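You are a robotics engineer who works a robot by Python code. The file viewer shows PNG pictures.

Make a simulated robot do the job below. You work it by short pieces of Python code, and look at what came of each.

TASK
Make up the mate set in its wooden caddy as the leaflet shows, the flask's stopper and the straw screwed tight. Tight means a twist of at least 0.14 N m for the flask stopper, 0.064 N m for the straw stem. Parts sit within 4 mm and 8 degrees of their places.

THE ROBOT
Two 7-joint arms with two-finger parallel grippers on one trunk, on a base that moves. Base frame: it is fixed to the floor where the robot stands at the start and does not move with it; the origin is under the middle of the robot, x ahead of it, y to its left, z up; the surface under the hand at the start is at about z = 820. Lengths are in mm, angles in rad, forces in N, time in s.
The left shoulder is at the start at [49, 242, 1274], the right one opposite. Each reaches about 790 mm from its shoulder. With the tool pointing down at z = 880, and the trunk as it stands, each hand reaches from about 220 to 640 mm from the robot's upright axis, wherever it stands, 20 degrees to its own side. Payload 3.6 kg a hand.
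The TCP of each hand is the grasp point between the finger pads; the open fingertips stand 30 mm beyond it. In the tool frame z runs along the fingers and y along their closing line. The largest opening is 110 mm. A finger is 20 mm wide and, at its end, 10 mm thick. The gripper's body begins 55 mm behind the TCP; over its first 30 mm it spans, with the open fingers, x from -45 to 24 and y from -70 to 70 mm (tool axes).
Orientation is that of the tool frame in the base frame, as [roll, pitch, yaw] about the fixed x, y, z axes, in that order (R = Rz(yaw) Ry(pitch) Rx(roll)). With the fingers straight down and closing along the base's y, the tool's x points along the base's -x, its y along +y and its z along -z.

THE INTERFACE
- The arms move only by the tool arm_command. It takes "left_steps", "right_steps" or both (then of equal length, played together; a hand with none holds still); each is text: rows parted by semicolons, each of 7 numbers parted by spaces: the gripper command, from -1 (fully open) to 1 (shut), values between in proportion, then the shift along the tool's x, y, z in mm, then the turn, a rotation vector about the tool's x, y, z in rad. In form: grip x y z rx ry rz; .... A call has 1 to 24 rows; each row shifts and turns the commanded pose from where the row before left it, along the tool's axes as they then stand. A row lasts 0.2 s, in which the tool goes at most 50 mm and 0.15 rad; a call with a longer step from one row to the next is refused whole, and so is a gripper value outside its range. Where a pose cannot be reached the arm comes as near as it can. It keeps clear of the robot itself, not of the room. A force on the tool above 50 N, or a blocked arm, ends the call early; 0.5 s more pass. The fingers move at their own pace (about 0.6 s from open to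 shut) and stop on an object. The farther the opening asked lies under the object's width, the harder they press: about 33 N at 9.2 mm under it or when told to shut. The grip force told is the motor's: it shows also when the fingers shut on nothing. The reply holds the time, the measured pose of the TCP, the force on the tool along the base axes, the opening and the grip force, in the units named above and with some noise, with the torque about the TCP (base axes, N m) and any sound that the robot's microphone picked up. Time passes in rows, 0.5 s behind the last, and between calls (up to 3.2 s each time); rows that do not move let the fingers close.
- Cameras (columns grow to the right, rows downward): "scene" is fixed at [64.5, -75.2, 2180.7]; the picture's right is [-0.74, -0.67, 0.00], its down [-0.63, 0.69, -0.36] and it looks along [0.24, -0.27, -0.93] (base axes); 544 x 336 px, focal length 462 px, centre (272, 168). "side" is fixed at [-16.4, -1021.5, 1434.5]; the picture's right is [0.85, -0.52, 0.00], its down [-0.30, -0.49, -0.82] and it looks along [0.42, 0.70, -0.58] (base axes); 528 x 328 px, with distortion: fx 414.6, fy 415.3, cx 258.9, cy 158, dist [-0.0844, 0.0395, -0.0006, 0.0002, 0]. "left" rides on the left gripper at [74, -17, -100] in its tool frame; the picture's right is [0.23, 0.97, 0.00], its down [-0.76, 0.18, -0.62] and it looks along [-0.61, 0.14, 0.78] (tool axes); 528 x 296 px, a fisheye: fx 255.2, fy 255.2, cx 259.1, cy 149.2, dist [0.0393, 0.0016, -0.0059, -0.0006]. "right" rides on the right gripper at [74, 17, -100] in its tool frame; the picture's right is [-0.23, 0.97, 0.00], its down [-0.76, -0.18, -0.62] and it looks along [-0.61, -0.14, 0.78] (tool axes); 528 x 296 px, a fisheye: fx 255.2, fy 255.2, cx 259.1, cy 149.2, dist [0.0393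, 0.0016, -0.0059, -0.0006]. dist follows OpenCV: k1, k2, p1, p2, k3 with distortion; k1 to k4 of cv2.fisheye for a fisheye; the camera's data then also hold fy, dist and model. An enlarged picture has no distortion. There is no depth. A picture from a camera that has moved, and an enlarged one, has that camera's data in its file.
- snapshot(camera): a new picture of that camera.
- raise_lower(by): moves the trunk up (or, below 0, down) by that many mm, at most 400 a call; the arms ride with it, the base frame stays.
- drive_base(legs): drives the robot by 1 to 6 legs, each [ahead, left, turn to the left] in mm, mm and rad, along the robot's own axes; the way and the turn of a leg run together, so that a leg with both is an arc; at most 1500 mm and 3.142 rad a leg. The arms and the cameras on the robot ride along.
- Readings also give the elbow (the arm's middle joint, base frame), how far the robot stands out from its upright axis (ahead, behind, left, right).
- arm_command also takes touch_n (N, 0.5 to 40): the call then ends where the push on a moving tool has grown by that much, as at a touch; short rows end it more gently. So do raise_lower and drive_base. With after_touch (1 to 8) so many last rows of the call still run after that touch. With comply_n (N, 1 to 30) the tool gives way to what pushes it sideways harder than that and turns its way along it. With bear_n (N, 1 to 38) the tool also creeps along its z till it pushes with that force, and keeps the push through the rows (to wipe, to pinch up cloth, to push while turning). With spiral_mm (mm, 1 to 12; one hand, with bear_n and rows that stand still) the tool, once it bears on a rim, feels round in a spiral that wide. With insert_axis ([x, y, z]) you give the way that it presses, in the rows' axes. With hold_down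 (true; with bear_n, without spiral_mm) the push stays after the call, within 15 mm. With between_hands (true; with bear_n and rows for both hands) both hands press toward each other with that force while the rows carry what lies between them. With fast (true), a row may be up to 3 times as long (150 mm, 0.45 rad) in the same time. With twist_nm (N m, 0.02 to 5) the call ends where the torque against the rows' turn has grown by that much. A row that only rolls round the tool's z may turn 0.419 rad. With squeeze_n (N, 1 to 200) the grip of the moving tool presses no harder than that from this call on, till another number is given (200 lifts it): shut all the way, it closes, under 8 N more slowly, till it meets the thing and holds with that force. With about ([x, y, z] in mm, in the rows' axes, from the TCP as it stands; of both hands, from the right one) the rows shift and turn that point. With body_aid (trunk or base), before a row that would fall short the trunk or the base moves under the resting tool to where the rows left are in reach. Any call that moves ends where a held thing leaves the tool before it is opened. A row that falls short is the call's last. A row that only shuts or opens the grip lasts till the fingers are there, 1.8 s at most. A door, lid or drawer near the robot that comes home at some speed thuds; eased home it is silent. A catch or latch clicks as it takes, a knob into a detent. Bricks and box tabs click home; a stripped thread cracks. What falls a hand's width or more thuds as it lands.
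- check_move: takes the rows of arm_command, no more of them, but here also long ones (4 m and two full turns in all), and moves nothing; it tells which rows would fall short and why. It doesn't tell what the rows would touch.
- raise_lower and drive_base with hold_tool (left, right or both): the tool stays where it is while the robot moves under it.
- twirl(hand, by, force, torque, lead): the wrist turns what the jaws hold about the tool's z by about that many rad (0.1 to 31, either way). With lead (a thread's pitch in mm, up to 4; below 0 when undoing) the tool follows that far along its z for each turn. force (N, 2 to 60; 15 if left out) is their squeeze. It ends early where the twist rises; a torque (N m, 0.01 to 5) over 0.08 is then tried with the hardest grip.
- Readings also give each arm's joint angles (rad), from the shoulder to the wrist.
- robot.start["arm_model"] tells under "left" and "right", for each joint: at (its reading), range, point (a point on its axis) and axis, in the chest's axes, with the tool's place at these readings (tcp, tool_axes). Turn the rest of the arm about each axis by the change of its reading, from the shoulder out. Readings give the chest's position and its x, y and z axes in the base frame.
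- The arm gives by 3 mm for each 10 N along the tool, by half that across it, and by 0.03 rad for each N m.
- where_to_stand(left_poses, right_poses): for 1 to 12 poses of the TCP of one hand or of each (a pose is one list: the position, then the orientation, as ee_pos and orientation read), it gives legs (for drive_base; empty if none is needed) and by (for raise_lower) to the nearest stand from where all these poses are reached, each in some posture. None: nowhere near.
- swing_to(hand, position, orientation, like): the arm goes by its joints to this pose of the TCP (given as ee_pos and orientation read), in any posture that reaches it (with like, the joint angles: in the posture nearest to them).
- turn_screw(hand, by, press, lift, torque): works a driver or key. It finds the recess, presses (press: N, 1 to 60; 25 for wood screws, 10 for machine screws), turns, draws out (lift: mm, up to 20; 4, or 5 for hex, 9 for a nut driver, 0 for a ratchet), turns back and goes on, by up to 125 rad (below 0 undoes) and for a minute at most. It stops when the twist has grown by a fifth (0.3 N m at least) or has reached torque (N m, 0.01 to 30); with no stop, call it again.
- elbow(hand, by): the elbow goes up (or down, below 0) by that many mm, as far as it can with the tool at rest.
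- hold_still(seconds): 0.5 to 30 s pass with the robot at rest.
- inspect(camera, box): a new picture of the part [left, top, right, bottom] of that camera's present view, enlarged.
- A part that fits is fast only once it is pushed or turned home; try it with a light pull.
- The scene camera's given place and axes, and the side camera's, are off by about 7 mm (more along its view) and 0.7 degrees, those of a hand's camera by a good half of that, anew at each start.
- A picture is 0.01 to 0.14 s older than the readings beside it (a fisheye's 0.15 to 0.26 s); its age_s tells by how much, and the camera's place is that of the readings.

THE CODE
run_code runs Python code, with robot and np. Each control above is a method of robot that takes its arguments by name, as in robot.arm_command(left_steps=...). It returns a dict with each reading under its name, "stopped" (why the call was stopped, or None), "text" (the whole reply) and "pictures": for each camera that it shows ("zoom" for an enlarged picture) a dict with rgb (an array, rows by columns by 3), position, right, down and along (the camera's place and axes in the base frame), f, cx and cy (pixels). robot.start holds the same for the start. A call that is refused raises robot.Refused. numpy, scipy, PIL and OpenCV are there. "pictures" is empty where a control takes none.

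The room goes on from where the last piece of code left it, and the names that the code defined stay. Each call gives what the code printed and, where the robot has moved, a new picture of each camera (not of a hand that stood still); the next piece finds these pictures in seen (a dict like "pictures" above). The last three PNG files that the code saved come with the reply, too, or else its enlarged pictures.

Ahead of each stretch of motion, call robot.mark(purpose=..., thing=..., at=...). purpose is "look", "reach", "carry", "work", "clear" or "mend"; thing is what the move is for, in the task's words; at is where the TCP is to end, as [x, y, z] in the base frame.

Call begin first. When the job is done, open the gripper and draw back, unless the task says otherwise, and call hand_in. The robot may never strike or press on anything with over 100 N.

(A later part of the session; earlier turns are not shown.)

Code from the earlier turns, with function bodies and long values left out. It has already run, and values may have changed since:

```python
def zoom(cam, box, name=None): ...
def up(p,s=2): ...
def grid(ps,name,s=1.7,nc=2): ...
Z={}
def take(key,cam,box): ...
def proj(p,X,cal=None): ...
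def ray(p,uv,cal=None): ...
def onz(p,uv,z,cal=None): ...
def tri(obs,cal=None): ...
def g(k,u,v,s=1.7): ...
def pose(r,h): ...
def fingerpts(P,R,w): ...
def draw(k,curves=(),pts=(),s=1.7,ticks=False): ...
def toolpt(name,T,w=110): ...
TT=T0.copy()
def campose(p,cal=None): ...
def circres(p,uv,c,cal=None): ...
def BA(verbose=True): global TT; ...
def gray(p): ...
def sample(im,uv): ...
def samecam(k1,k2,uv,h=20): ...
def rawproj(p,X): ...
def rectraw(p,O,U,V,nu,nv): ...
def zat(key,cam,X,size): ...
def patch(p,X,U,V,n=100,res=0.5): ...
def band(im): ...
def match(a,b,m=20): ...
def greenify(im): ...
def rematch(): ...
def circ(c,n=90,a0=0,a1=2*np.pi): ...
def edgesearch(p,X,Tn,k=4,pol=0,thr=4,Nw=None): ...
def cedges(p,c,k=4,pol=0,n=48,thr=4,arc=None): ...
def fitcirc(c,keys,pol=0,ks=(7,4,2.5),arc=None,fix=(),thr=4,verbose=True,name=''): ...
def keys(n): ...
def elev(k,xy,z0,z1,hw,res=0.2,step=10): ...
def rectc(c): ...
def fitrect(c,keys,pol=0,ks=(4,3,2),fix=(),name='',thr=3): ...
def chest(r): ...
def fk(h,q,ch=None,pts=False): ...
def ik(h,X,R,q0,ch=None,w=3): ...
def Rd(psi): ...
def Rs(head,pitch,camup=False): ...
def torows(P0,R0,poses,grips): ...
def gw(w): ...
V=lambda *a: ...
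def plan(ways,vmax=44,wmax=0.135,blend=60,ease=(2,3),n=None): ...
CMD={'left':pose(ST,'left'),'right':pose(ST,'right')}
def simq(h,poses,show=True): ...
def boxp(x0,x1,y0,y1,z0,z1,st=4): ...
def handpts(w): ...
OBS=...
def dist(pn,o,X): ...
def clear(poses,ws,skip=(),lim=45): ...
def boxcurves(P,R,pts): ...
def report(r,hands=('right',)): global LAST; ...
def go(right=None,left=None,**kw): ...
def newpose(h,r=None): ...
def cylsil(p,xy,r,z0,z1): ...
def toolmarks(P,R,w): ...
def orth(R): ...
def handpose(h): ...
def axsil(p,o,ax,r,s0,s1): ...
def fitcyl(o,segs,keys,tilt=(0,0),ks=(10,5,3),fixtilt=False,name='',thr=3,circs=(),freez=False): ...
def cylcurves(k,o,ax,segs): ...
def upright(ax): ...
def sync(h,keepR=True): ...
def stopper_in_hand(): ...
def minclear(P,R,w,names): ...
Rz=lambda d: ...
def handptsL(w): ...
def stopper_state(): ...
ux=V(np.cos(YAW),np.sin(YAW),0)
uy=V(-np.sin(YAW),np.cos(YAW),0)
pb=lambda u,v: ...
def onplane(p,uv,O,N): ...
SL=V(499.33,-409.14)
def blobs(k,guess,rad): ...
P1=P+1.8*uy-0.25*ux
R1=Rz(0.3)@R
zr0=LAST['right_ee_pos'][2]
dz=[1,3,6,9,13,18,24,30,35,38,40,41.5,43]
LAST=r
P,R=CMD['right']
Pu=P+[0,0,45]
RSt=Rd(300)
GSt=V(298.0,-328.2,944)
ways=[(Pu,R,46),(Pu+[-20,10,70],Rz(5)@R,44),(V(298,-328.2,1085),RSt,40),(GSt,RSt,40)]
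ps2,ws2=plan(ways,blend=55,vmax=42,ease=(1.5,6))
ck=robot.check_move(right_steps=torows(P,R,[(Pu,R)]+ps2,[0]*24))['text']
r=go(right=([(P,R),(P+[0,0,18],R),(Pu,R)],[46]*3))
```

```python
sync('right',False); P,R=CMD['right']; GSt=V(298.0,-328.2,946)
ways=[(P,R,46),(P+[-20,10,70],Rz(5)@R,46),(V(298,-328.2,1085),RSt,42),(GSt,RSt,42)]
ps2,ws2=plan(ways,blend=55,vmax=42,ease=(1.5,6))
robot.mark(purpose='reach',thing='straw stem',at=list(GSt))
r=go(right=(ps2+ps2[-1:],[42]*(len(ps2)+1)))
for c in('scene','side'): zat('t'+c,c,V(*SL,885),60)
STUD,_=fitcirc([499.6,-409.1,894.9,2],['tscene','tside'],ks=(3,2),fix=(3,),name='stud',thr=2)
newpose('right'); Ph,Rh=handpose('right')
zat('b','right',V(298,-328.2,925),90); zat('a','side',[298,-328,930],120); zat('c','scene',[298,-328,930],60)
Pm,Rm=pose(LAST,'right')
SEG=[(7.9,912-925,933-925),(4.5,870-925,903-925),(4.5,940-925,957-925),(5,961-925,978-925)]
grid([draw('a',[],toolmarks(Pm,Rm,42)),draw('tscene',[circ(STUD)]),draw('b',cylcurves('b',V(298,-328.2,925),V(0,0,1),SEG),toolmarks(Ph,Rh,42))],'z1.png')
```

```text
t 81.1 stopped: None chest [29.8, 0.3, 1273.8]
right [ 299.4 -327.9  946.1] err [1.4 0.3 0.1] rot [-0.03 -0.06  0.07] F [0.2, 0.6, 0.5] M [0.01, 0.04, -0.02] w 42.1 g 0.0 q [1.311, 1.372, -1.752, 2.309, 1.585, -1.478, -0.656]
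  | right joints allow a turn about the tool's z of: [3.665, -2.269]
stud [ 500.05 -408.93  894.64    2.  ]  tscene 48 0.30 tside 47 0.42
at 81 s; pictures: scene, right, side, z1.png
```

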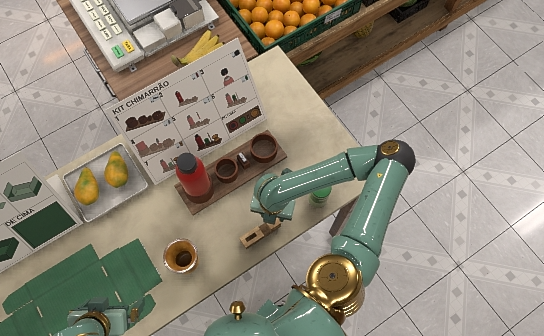

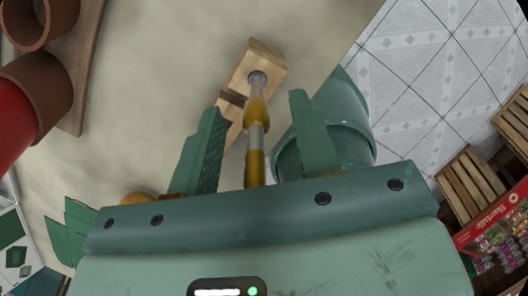

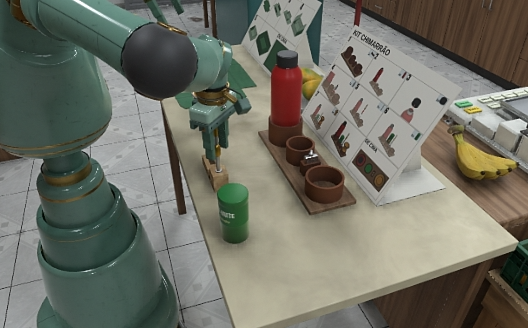

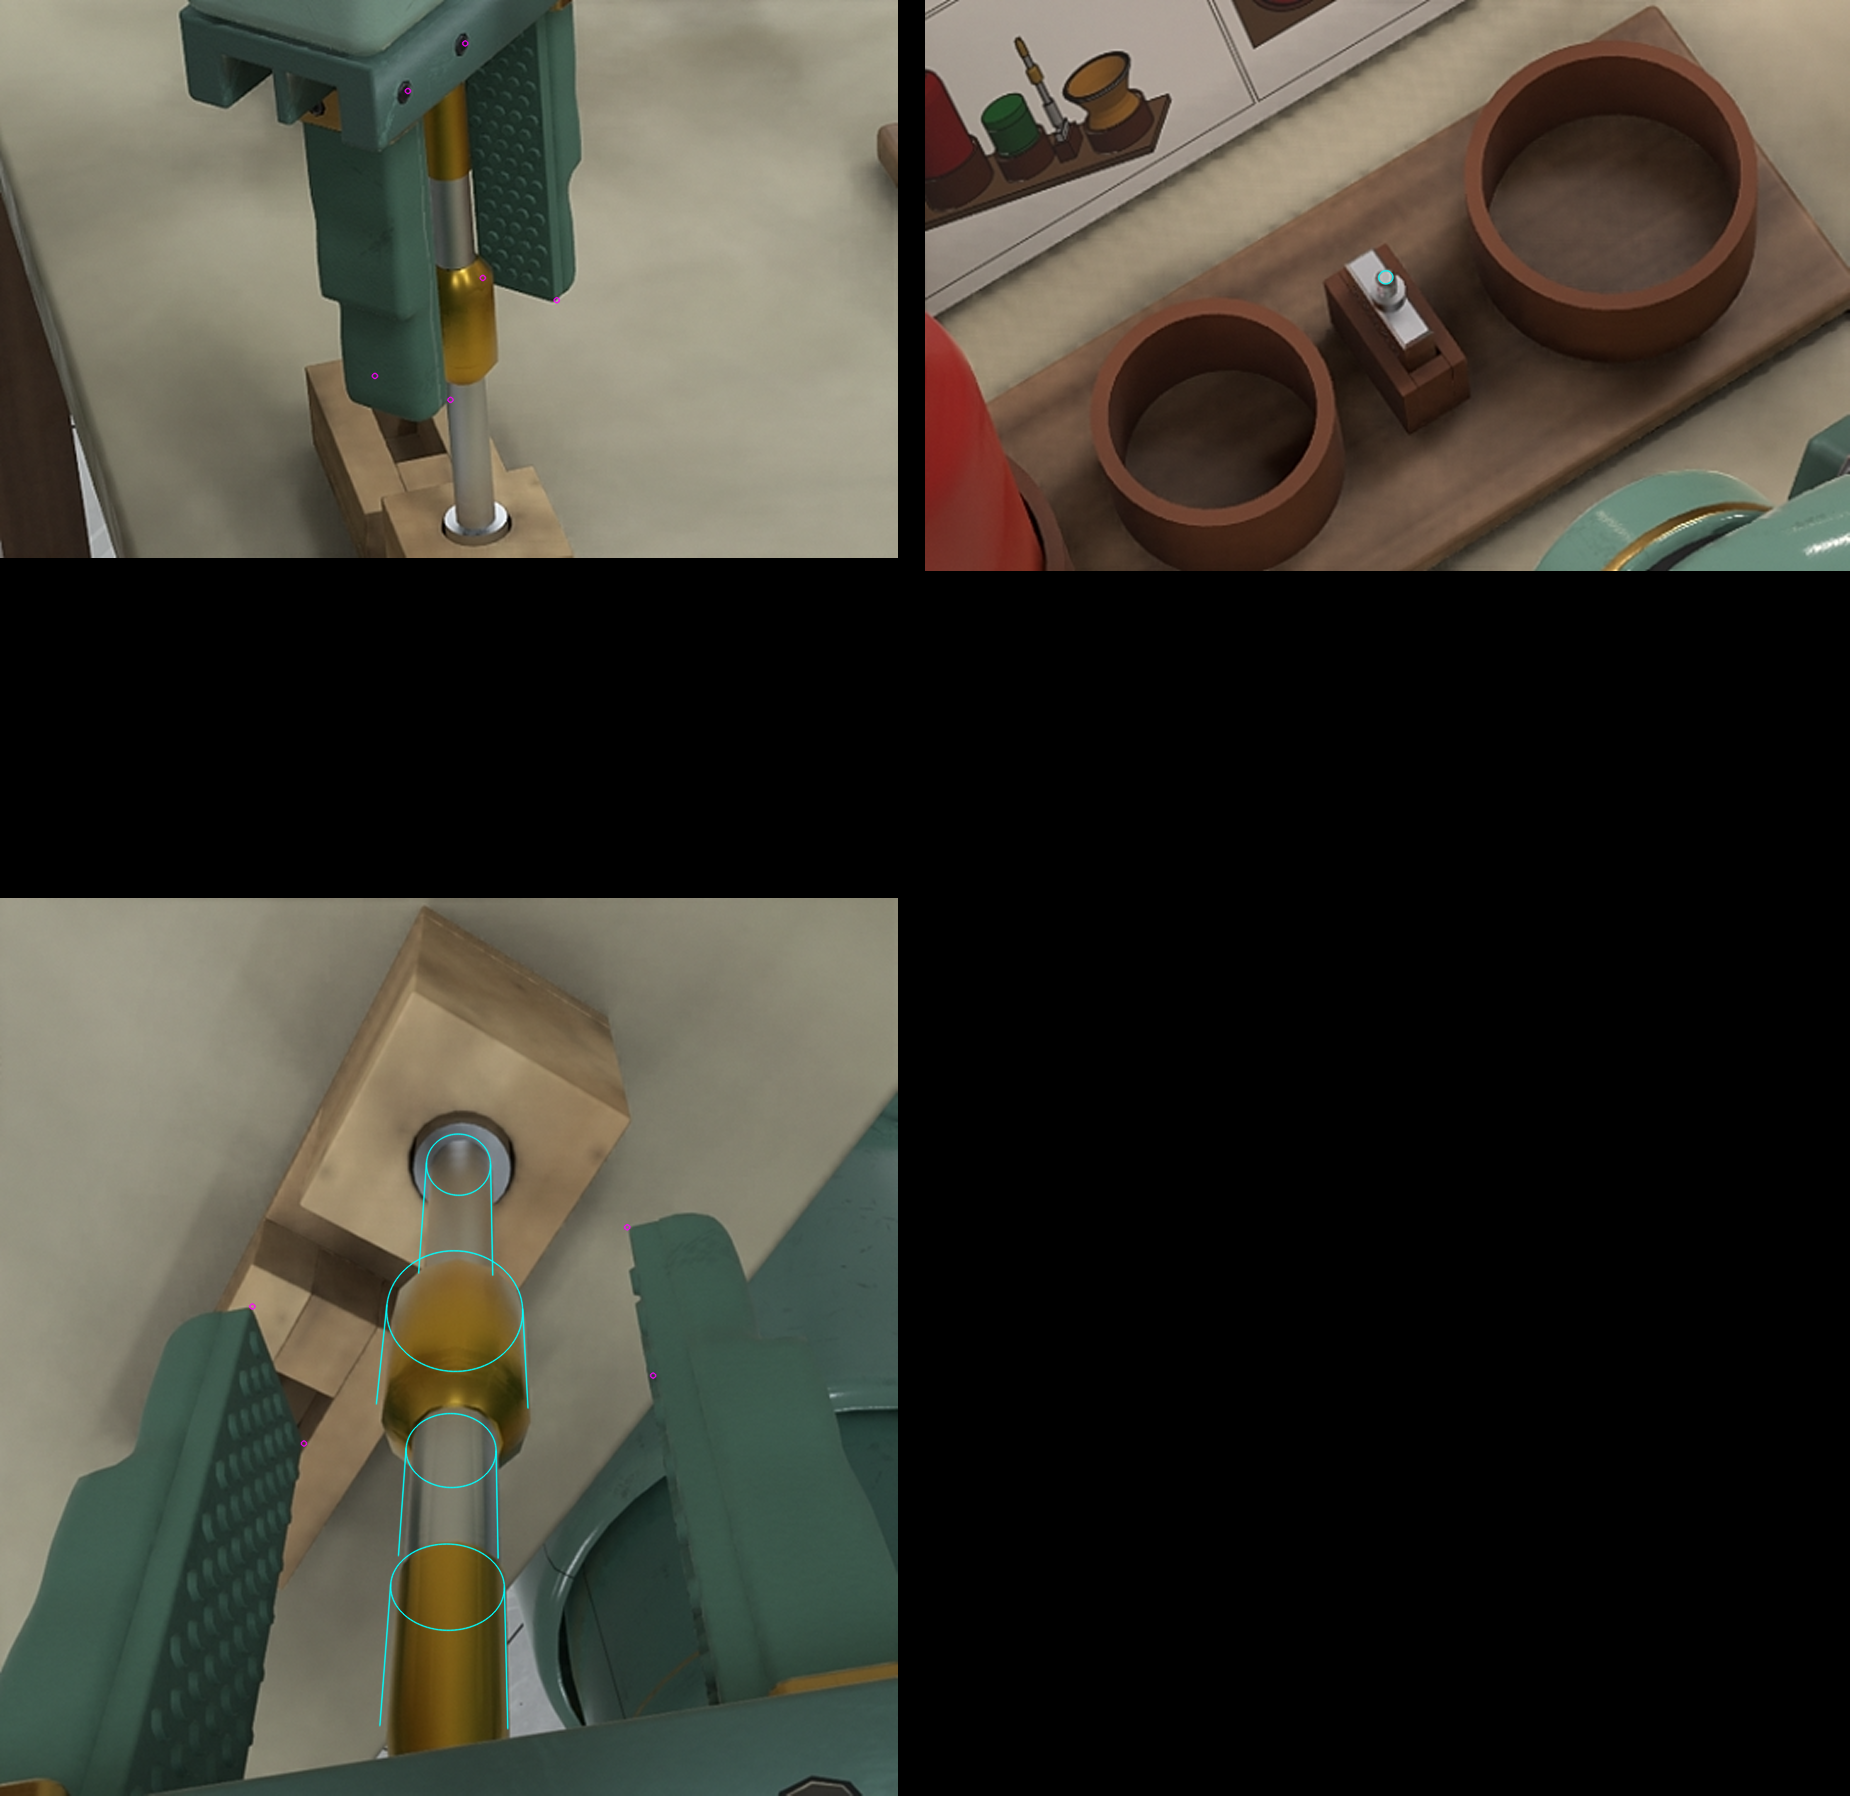

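```python
o,ax=fitcyl(V(298,-328.2,925),[(4.5,870-925,900-925),(4.5,940-925,957-925),(4.9,961-925,975-925)],['b'],fixtilt=True,ks=(8,4,3),name='hand sil',thr=2,circs=[(7,867.3-925,['b'],(-120,120),0)])
print('tool',Rh.T@(o-Ph))
ch,_=fitcirc([298,-328.2,865.5,8],['b'],ks=(6,3,2),arc=(-110,110),pol=1,fix=(2,3),name='hole hand'); print('tool',Rh.T@(ch[:3]-Ph))
gs=blobs('a',[V(404,92)/1.7,V(462,45)/1.7],9)
ob=[('s3',gs[0]),('s2',gs[1]),('p+-',V(556,301)/1.7)]
for n,uv in ob: print(n,(uv-proj(Z['a'],Pm+Rm@toolpt(n,TT,42))[0])/Z['a']['f']*np.linalg.norm(Pm-campose(Z['a'])[0]))
t_side,Rsd=campose(Z['a']); dv=V(298,-328.2,0)-t_side*[1,1,0]; dv/=np.linalg.norm(dv); rt=V(dv[1],-dv[0],0)
print('stem - reading along side-right',(V(298.05,-328.2,946)-Pm)@rt,' hand-cam estimate',(o-Ph)@rt,(ch[:3]-Ph)@rt, Rm.T@rt)
```

```text
hand sil [ 297.67 -328.09  925.  ] tilt deg [0. 0.] b:3/10(1.5) b:9/10(-0.1) b:2/2(0.7) b:5/5(-0.3) b:0/6(2.7) b:6/6(-0.3) b:23/30(-0.4)
tool [ 2.22  0.61 19.38]
hole hand [ 297.01 -326.43  865.5     8.  ]  b 29 0.77
tool [ 0.48  0.35 78.88]
s3 [-0.8   0.65]
s2 [-0.72  0.46]
p+- [-0.16  0.16]
stem - reading along side-right -1.103721062314357  hand-cam estimate 1.4527444413133495 0.16878801471589117 [ 0.82 -0.58  0.  ]
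at 81 s; pictures: none, as the robot has not moved
```

```python
P,R=CMD['right']; G3=P+R@V(-0.1,0.55,4)
robot.mark(purpose='reach',thing='straw stem',at=list(G3))
r=go(right=([(G3,R)]*2,[28,0]),squeeze_n=22)
if r['stopped'] is None and 12<r['right_width']<18:
    R2=Rz(75)@R; H=V(*STUD[:2],894.7+9+118)-[1.0,0,0]
    up_=[(G3+[0,0,d],R) for d in(5,16,32,52)]
    ways=[(up_[-1][0],R,0),(G3+[0,0,115],R,0),(H+[0,0,35],R2,0),(H,R2,0)]
    ps,ws=plan(ways,blend=35,vmax=34,ease=(1,5)); ps=up_+ps+ps[-1:]; print(len(ps)); clear(ps,[16]*len(ps),skip=['stem'])
    ck=robot.check_move(right_steps=torows(G3,R,ps,[1]*24))['text']; print(ck)
    if 'every row' in ck and len(ps)<=24:
        robot.mark(purpose='carry',thing='straw stem',at=list(H-[0,0,15]))
        r=go(right=(ps,[0]*len(ps)))
        newpose('right'); Ph,Rh=handpose('right')
        zat('b','right',V(*SL,900),70); zat('a','side',V(*SL,915),60); zat('c','scene',V(*SL,915),60)
        grid([Z[k] for k in 'acb'],'z1.png')
```

```text
t 82.6 stopped: None chest [29.7, 0.3, 1273.8]
right [ 297.  -328.3  942.5] err [-0.47  0.09  0.5 ] rot [-0.1   0.05  0.07] F [-0.1, -0.7, 0.6] M [0.0, 0.0, -0.03] w 14.9 g 22.1 q [1.302, 1.368, -1.754, 2.302, 1.573, -1.468, -0.66]
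  | right joints allow a turn about the tool's z of: [3.665, -2.269]
21
{}
every row is in reach
t 87.2 stopped: None chest [29.9, 0.3, 1274.2]
right [ 497.7 -409.  1021.2] err [-1.35 -0.07 -0.5 ] rot [-0.19  0.13 -0.16] F [0.1, 0.3, -0.1] M [0.02, 0.01, -0.02] w 14.9 g 22.3 q [1.403, 1.052, -1.41, 1.478, 2.023, -1.82, -2.41]
  | right joints allow a turn about the tool's z of: [5.585, -0.524]
at 87 s; pictures: scene, right, side, z1.png
```

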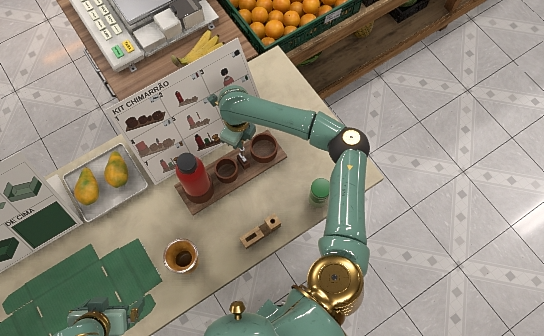

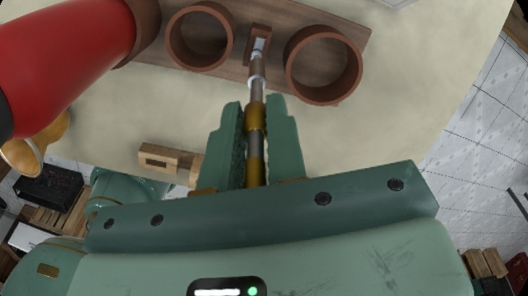

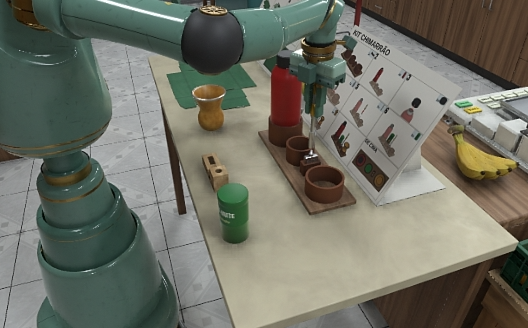

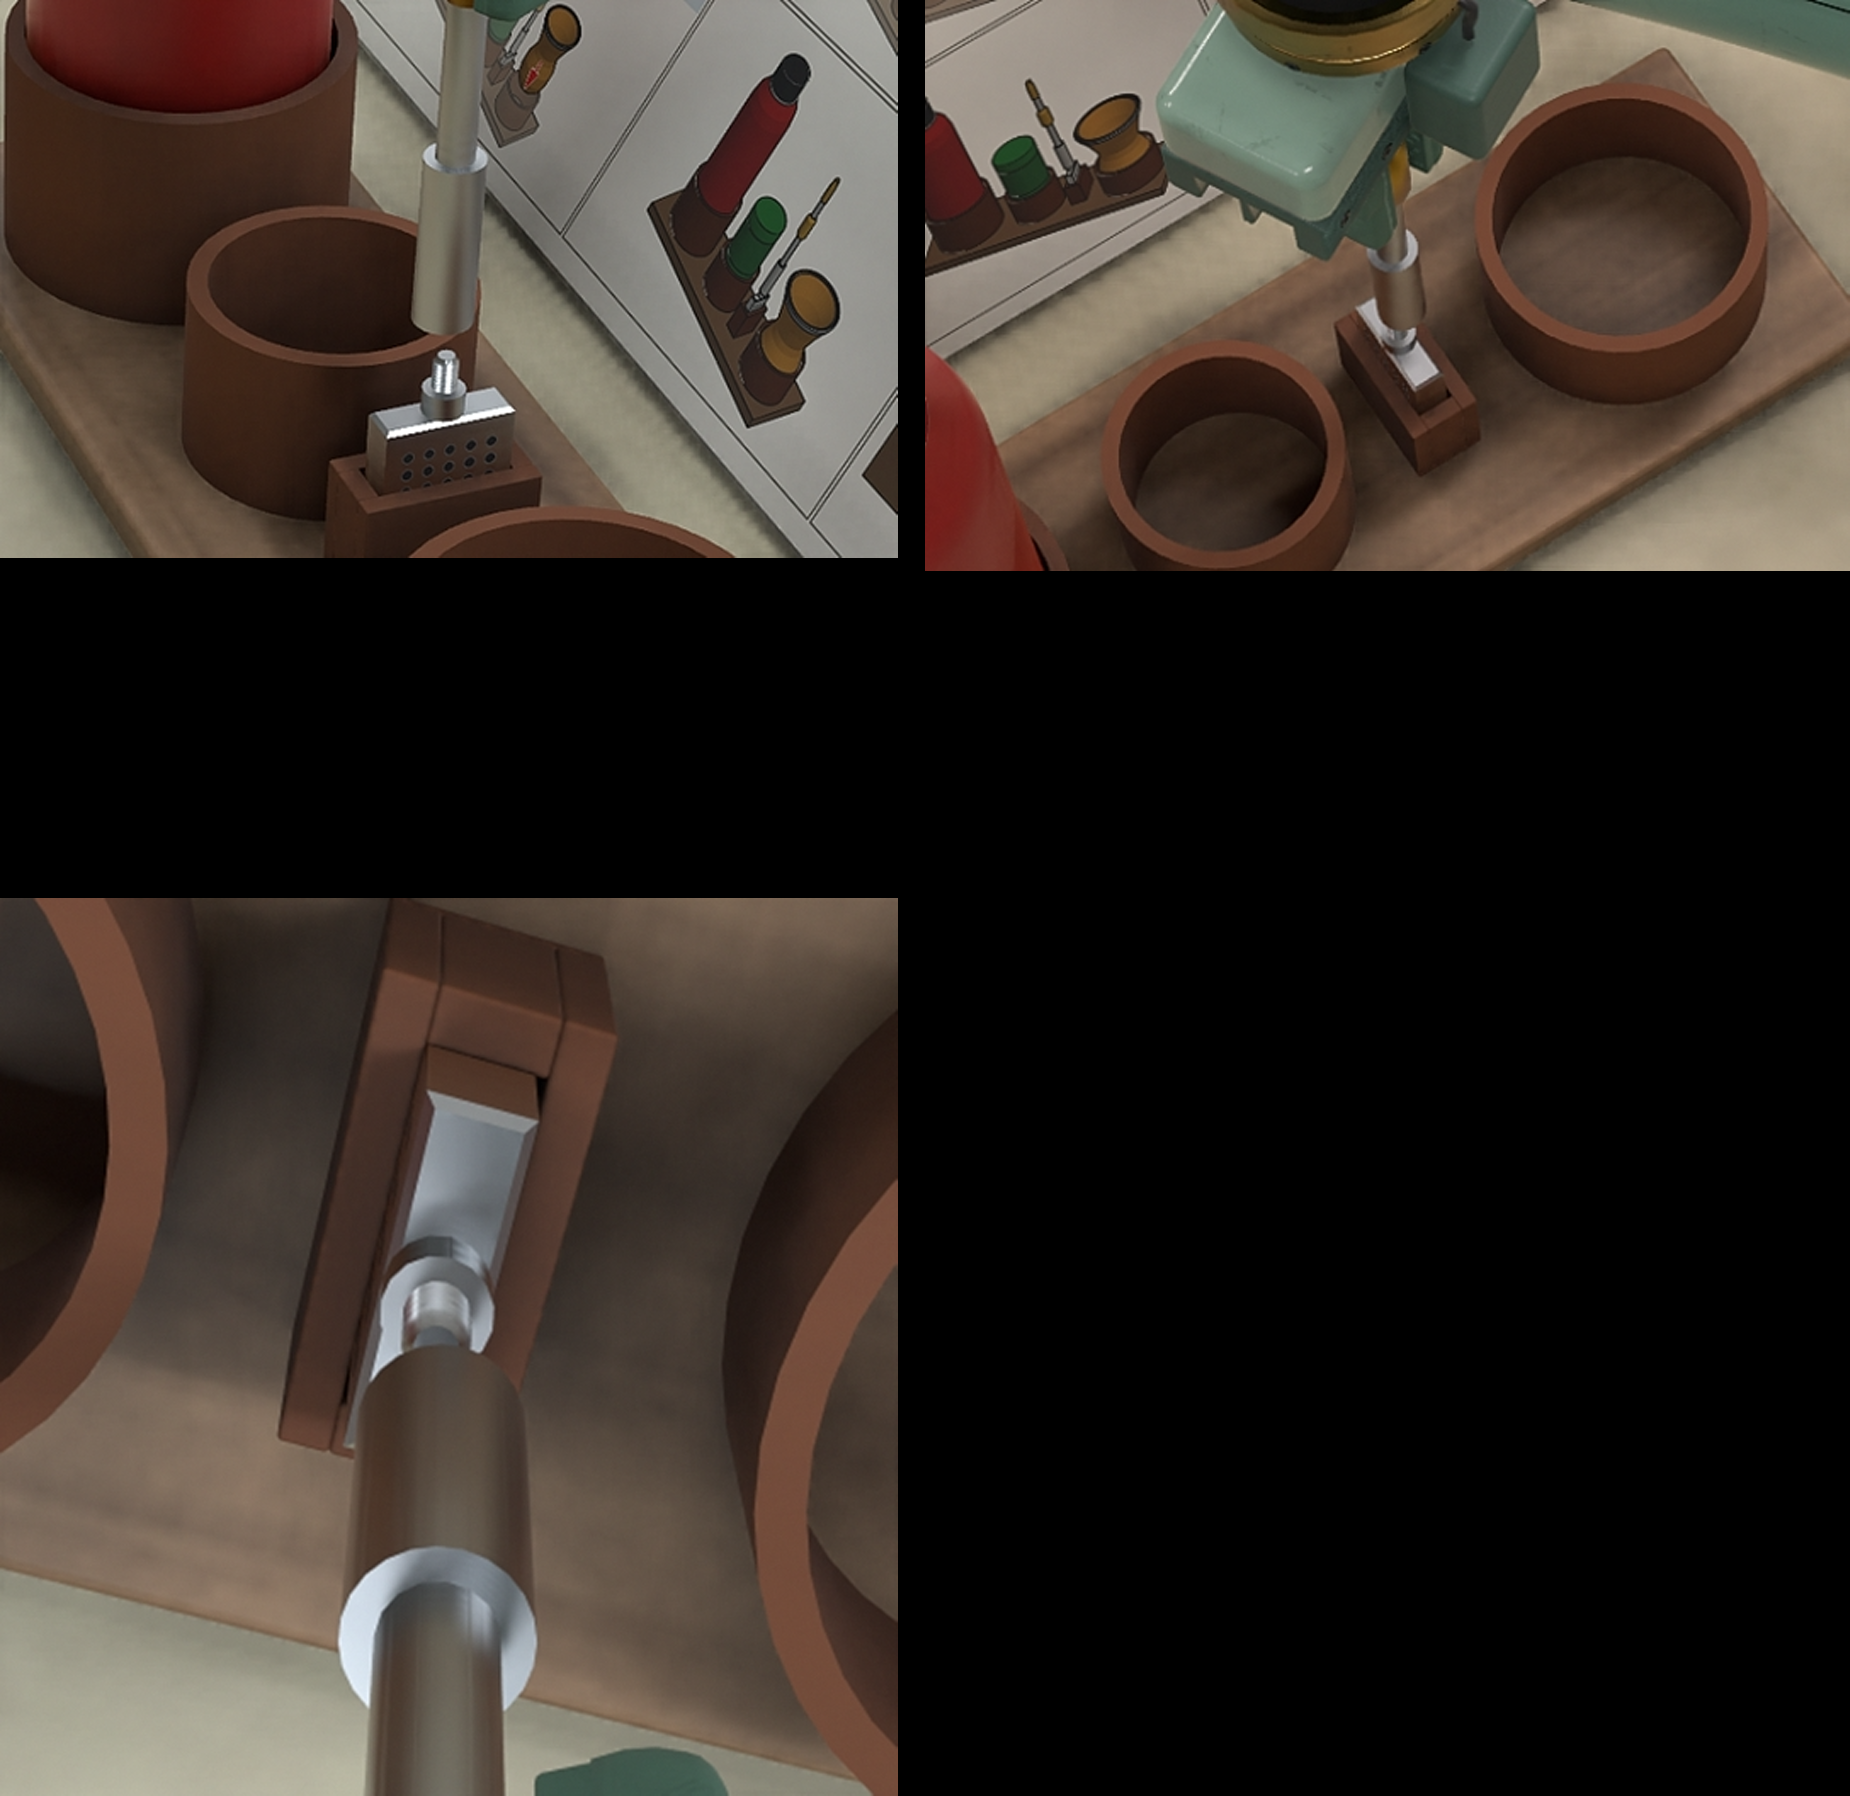

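```python
cb,_=fitcirc([498.3,-409,904.5,6.95],['a','c'],ks=(4,3,2),arc=(-80,80),fix=(3,),name='nut bottom',thr=2)
ct,_=fitcirc([498.3,-409,946.5,6.95],['a','c'],ks=(4,3,2),fix=(3,),name='nut top',thr=2)
o,ax=fitcyl(cb[:3],[(6.95,3,39),(4.47,52,78)],['a','c'],ks=(3,2),name='stem',thr=2,circs=[(6.95,0,['a','c'],(-80,80),0),(6.95,ct[2]-cb[2],['a','c'],None,0)],freez=True)
print('stud',STUD,'move',STUD[:2]-o[:2])
hb,_=fitcirc([*(Ph[:2]),Ph[2]-(1021.2-cb[2]),6.95],['b'],ks=(20,8,3),arc=(-75,75),fix=(2,3),name='hand nut bottom',thr=2)
ht,_=fitcirc([*(Ph[:2]),Ph[2]-(1021.2-ct[2]),6.95],['b'],ks=(14,6,3),arc=(-130,130),fix=(2,3),name='hand nut top',thr=2)
X=onz(Z['b'],pb(437,1312),hb[2]-(cb[2]-885.7))[0]
hs,_=fitcirc([*X,5],['b'],ks=(5,3),arc=(-100,100),fix=(2,3),name='hand boss',thr=2)
print('hand: move',hs[:2]-hb[:2],'in tool',Rh.T@(hb[:3]-Ph),Rh.T@(ht[:3]-Ph))
Pm,Rm=pose(LAST,'right'); print('fixed cams in tool',Rm.T@(o-Pm),Rm.T@(o+ax*100-Pm))
grid([draw(k,cylcurves(k,o,ax,[(6.95,0,42),(4.47,42,80)]),s=1.7) for k in 'ac']+[draw('b',[circ(hb),circ(ht),circ(hs)],s=1)],'z1.png')
```

```text
nut bottom [ 497.44 -409.57  905.88    6.95]  a 20 0.34 c 18 0.19
nut top [ 497.55 -409.52  947.91    6.95]  a 37 0.26 c 35 0.41
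stem [ 497.42 -409.56  905.9 ] tilt deg [0.13 0.09] a:9/9(-0.0) a:12/12(0.2) a:7/7(0.0) a:8/8(0.0) c:10/11(0.3) c:12/12(-0.1) c:6/6(0.0) c:0/1(1.8) a:20/20(-0.0) c:18/18(0.2) a:36/36(-0.0) c:35/36(0.2)
stud [ 500.05 -408.93  894.64    2.  ] move [2.62 0.63]
hand nut bottom [ 497.27 -408.34  905.71    6.95]  b 18 0.18
hand nut top [ 497.58 -408.29  947.73    6.95]  b 34 0.18
hand boss [ 499.97 -407.77  885.53    5.  ]  b 26 0.24
hand: move [2.7  0.57] in tool [ -0.21  -0.37 115.32] [-0.03 -0.19 73.29]
fixed cams in tool [ -0.07   0.17 115.3 ] [-0.1   0.34 15.3 ]
at 87 s; pictures: z1.png
```

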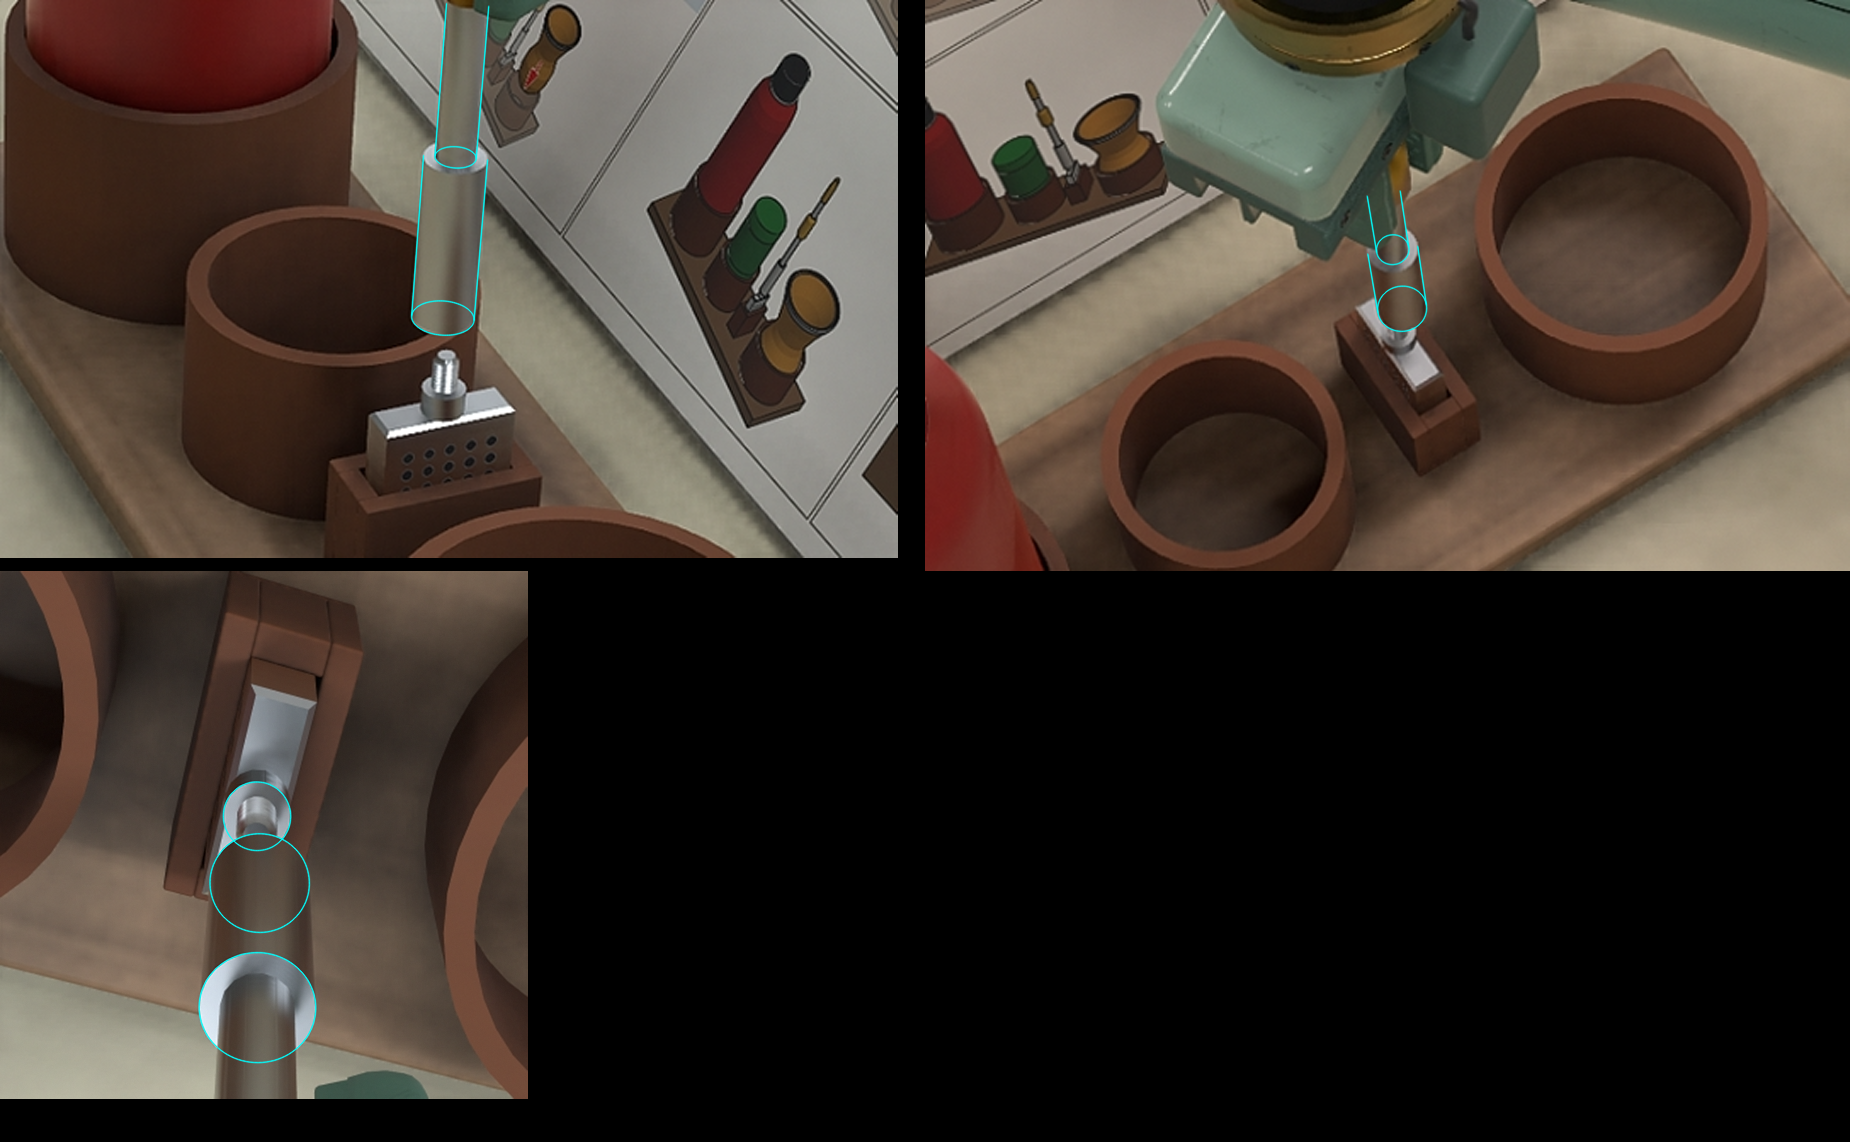

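```python
def stem_state(guess):
    zat('a','side',V(*SL,915),60); zat('c','scene',V(*SL,915),60)
    return fitcyl(guess,[(6.95,3,39),(4.47,52,78)],['a','c'],ks=(4,3,2),name='stem',thr=2,circs=[(6.95,0,['a','c'],(-80,80),0),(6.95,42,['a','c'],None,0)],freez=True)
P,R=CMD['right']; P1=P+[2.6,0.6,0]
robot.mark(purpose='carry',thing='straw stem',at=list(P1-[0,0,16]))
r=go(right=([(P1-[0,0,d],R) for d in(3,7,9,9)],[0]*4))
o,ax=stem_state(V(500,-409,897)); print('move',STUD[:2]-o[:2])
```

```text
t 88.1 stopped: None chest [29.8, 0.3, 1274.2]
right [ 501.1 -408.4 1013.2] err [-0.55 -0.07  0.5 ] rot [-0.19  0.13 -0.16] F [1.2, -1.0, 0.1] M [0.02, 0.01, 0.02] w 14.9 g 21.4 q [1.384, 1.04, -1.408, 1.459, 2.004, -1.798, -2.426]
  | right joints allow a turn about the tool's z of: [5.585, -0.524]
stem [ 500.37 -408.92  897.69] tilt deg [0.11 0.15] a:10/10(0.0) a:12/12(0.1) a:7/7(-0.0) a:8/8(-0.0) c:11/11(0.2) c:10/11(-0.3) c:4/4(-0.0) c:1/1(1.2) a:20/21(0.0) c:18/20(0.0) a:37/37(-0.0) c:33/35(-0.0)
move [-0.32 -0.01]
at 88 s; pictures: scene, right, side, 316_zoom.png, 317_zoom.png
```

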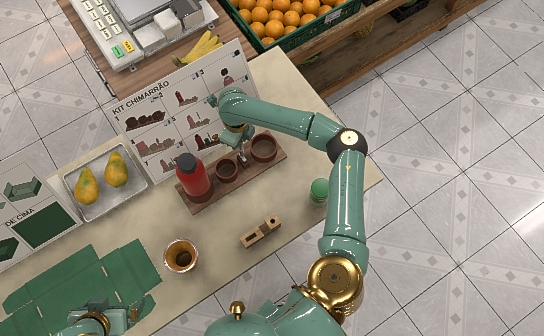

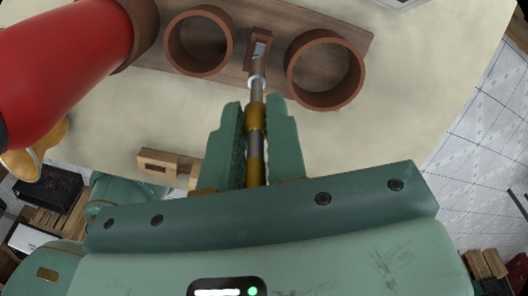

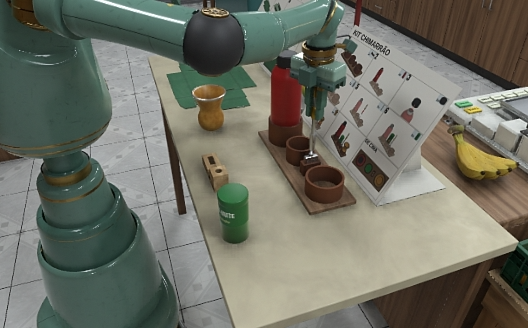

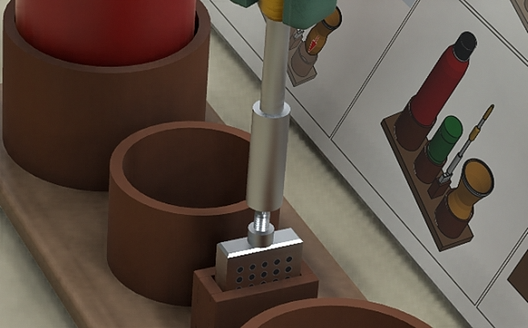

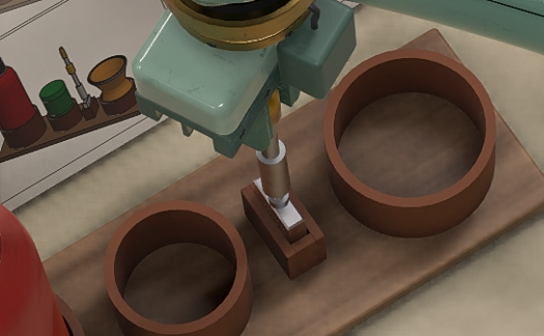

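```python
P,R=CMD['right']; P1=P+[-0.35,0,0]
dz=np.arange(1.3,14.5,1.3)
robot.mark(purpose='carry',thing='straw stem',at=list(P1-[0,0,8]))
r=go(right=([(P1-[0,0,d],R) for d in dz],[0]*len(dz)),touch_n=3)
o,ax=stem_state(V(500,-409,r['right_ee_pos'][2]-115.4))
sync('right',False); P,R=CMD['right']
OBS.pop('stem',None)
clear([(P-[0,0,4],Rz(a)@R) for a in range(0,360,10)],[28]*36)
grid([Z['a'],Z['c']],'z1.png')
```

```text
t 90.5 stopped: stopped in row 9 (right hand): the force on the tool changed by as much as was asked; the commanded pose now lies on the row's line, as far along as the tool got chest [29.6, 0.3, 1274.1]
right [ 501.  -408.3 1004.1] err [-0.3   0.03  5.7 ] rot [-0.11  0.27 -0.16] F [-1.5, -0.4, -0.6] M [0.04, 0.07, -0.02] w 14.9 g 21.3 q [1.367, 1.033, -1.407, 1.449, 1.988, -1.78, -2.438]
  | right joints allow a turn about the tool's z of: [5.585, -0.524]
  | stopped in row 9 (right hand): the force on the tool changed by as much as was asked; the commanded pose now lies on the row's line, as far along as the tool got
stem [ 500.23 -408.73  888.81] tilt deg [0.29 0.08] a:12/12(0.0) a:11/11(0.0) a:7/8(0.1) a:7/7(-0.0) c:11/11(0.1) c:11/11(-0.2) c:6/6(-0.0) c:1/2(1.3) a:16/16(-0.0) c:14/16(-0.7) a:35/38(-0.0) c:33/36(-0.0)
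{('flask', 'cam'): (35.0, 8)}
at 90 s; pictures: scene, right, side, z1.png
```

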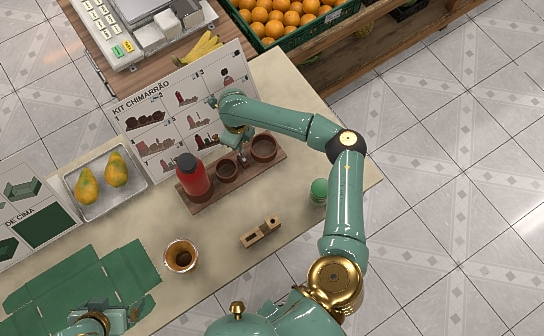

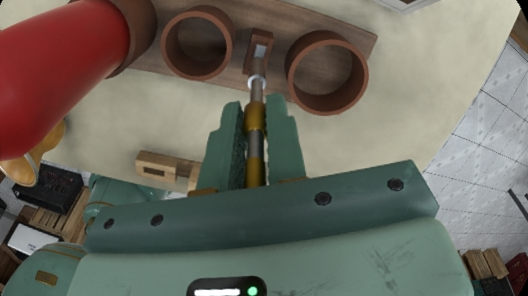

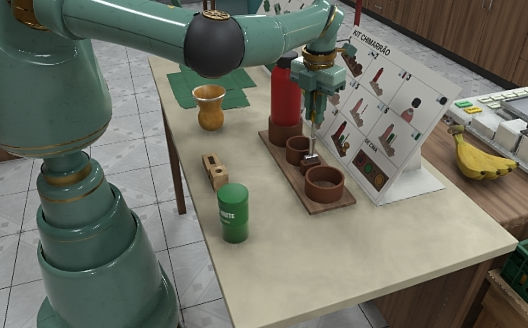

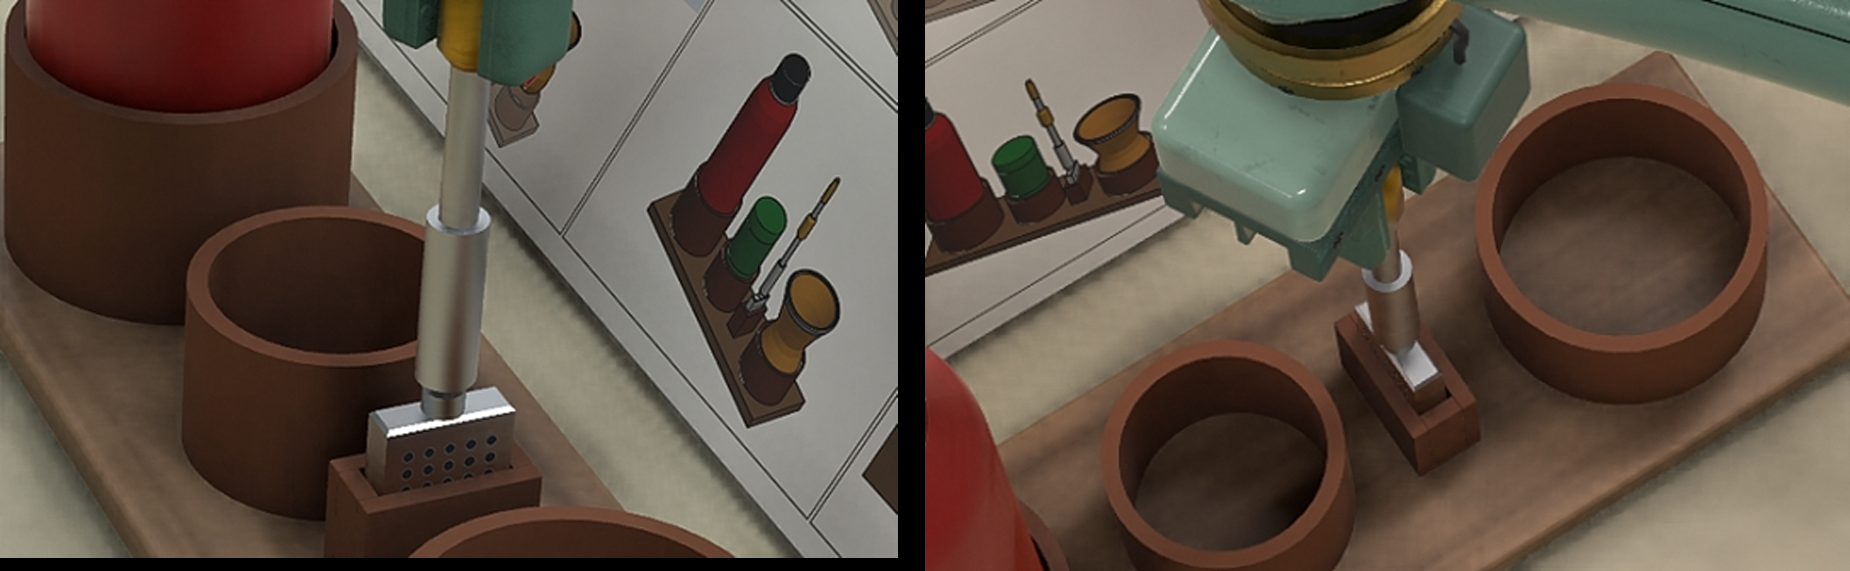

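```python
robot.mark(purpose='work',thing='straw stem',at=list(V(*LAST['right_ee_pos'])-[0,0,1]))
y0=LAST['right_orientation'][2]
st=[0.15]+[0.32]*16+[0.15]
r=robot.arm_command(right_steps='; '.join('1 0 0 0 0 0 %.3f'%a for a in st),bear_n=3,twist_nm=0.12,squeeze_n=12)
LAST=r; sync('right',False); report(r); print('turned',(y0-r['right_orientation'][2])%(2*np.pi))
o,ax=stem_state(o-[0,0,1]); grid([Z['a'],Z['c']],'z1.png')
```

```text
t 94.5 stopped: None chest [29.4, 0.1, 1275.3]
right [ 500.6 -408.3 1003.3] err [0. 0. 0.] rot [0. 0. 0.] F [-0.1, -1.4, 3.8] M [-0.13, 0.06, 0.0] w 14.9 g 13.4 q [1.642, 1.03, -1.82, 1.45, 2.059, -1.567, 2.899]
  | right joints allow a turn about the tool's z of: [0.175, -5.934]
turned 5.420185307179586
stem [ 500.21 -408.63  887.76] tilt deg [ 0.12 -0.06] a:11/11(-0.0) a:11/12(-0.0) a:6/6(-0.2) a:7/8(0.1) c:10/11(0.0) c:10/11(-0.0) c:0/1(1.6) c:3/3(1.0) a:19/20(-0.0) c:11/14(-0.1) a:34/36(-0.0) c:28/28(0.0)
at 94 s; pictures: scene, right, side, z1.png
```

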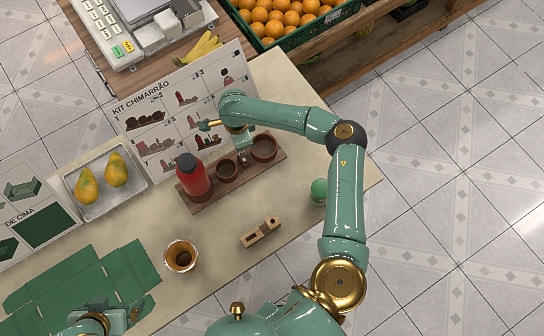

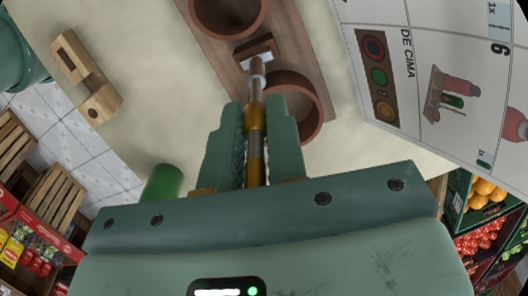

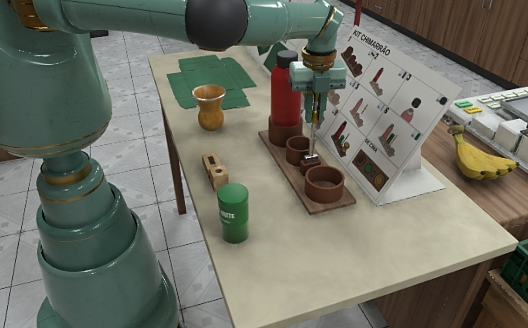

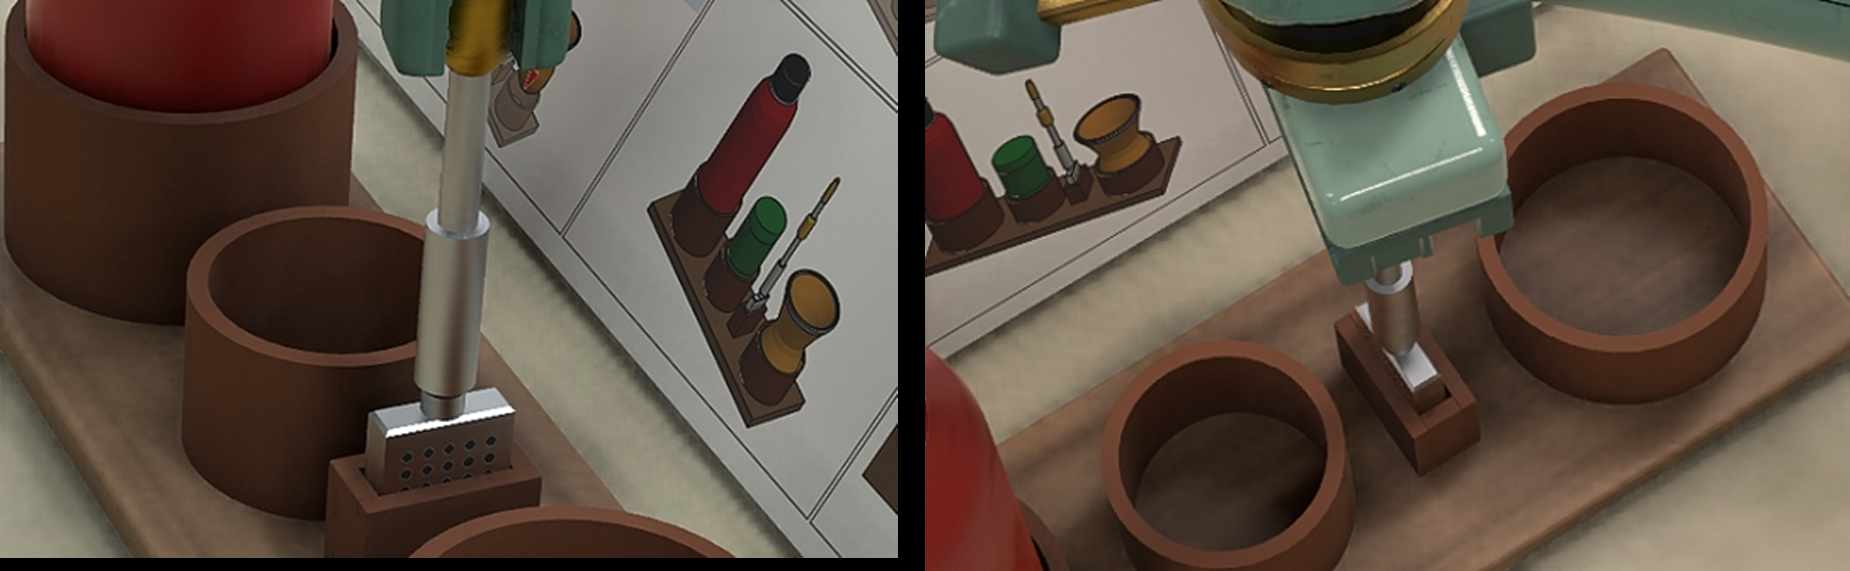

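```python
def windback(total,w=32,lift=1.8):
    g_=gw(w); n=int(np.ceil((total-0.5)/0.41)); back=[0.2]+[(total-0.5)/n]*n+[0.2]
    rows=['%.3f 0 0 0 0 0 0'%g_,'%.3f 0 0 %.2f 0 0 -0.1'%(g_,-lift)]+['%.3f 0 0 0 0 0 %.4f'%(g_,-a) for a in back]+['1 0 0 0 0 0 0']
    r=robot.arm_command(right_steps='; '.join(rows)); globals()['LAST']=r; sync('right',False); report(r); return r
def stroke(st,**kw):
    y0=LAST['right_orientation'][2]
    r=robot.arm_command(right_steps='; '.join('1 0 0 0 0 0 %.4f'%a for a in st),**kw)
    globals()['LAST']=r; sync('right',False); report(r); print('turned',(y0-r['right_orientation'][2]+0.2)%(2*np.pi)-0.2); return r
robot.mark(purpose='work',thing='straw stem',at=list(V(*LAST['right_ee_pos'])-[0,0,1]))
r=windback(5.7); o,ax=stem_state(o)
if r['stopped'] is None and 13<r['right_width']<17 and np.hypot(*ax[:2])<0.02:
    r=stroke([0.15]+[0.3]*18+[0.15],bear_n=3,twist_nm=0.12)
    o,ax=stem_state(o-[0,0,1])
grid([Z['a'],Z['c']],'z1.png')
```

```text
t 100.4 stopped: None chest [29.5, 0.1, 1275.2]
right [ 502.2 -407.7 1003.9] err [0. 0. 0.] rot [0. 0. 0.] F [-1.3, -0.5, -0.3] M [0.0, 0.01, -0.02] w 15.3 g 9.7 q [1.243, 1.016, -1.222, 1.443, 1.962, -1.874, -2.695]
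  | right joints allow a turn about the tool's z of: [5.76, -0.349]
stem [ 499.7  -408.97  888.03] tilt deg [ 0.17 -0.14] a:11/11(0.0) a:11/12(0.0) a:7/7(-0.1) a:7/8(0.2) c:11/11(0.1) c:10/10(-0.2) c:3/6(1.4) c:1/1(0.8) a:19/20(0.0) c:9/11(-0.2) a:36/39(-0.0) c:33/34(-0.1)
t 104.9 stopped: None chest [29.1, 0.3, 1275.2]
right [ 500.5 -407.9 1002.4] err [0. 0. 0.] rot [0. 0. 0.] F [-1.2, 0.0, 3.8] M [-0.02, 0.07, 0.02] w 15.3 g 9.9 q [1.543, 1.035, -1.674, 1.445, 2.032, -1.641, 2.927]
  | right joints allow a turn about the tool's z of: [0.175, -6.109]
turned 5.705185307179586
stem [ 499.67 -409.29  886.85] tilt deg [ 0.07 -0.43] a:12/12(0.0) a:11/11(0.0) a:7/7(-0.3) a:8/8(0.2) c:10/11(0.1) c:9/12(-0.2) c:1/1(0.7) c:1/1(-1.3) a:20/20(0.0) c:11/16(-0.7) a:38/38(-0.0) c:29/29(0.2)
at 105 s; pictures: scene, side, z1.png
```

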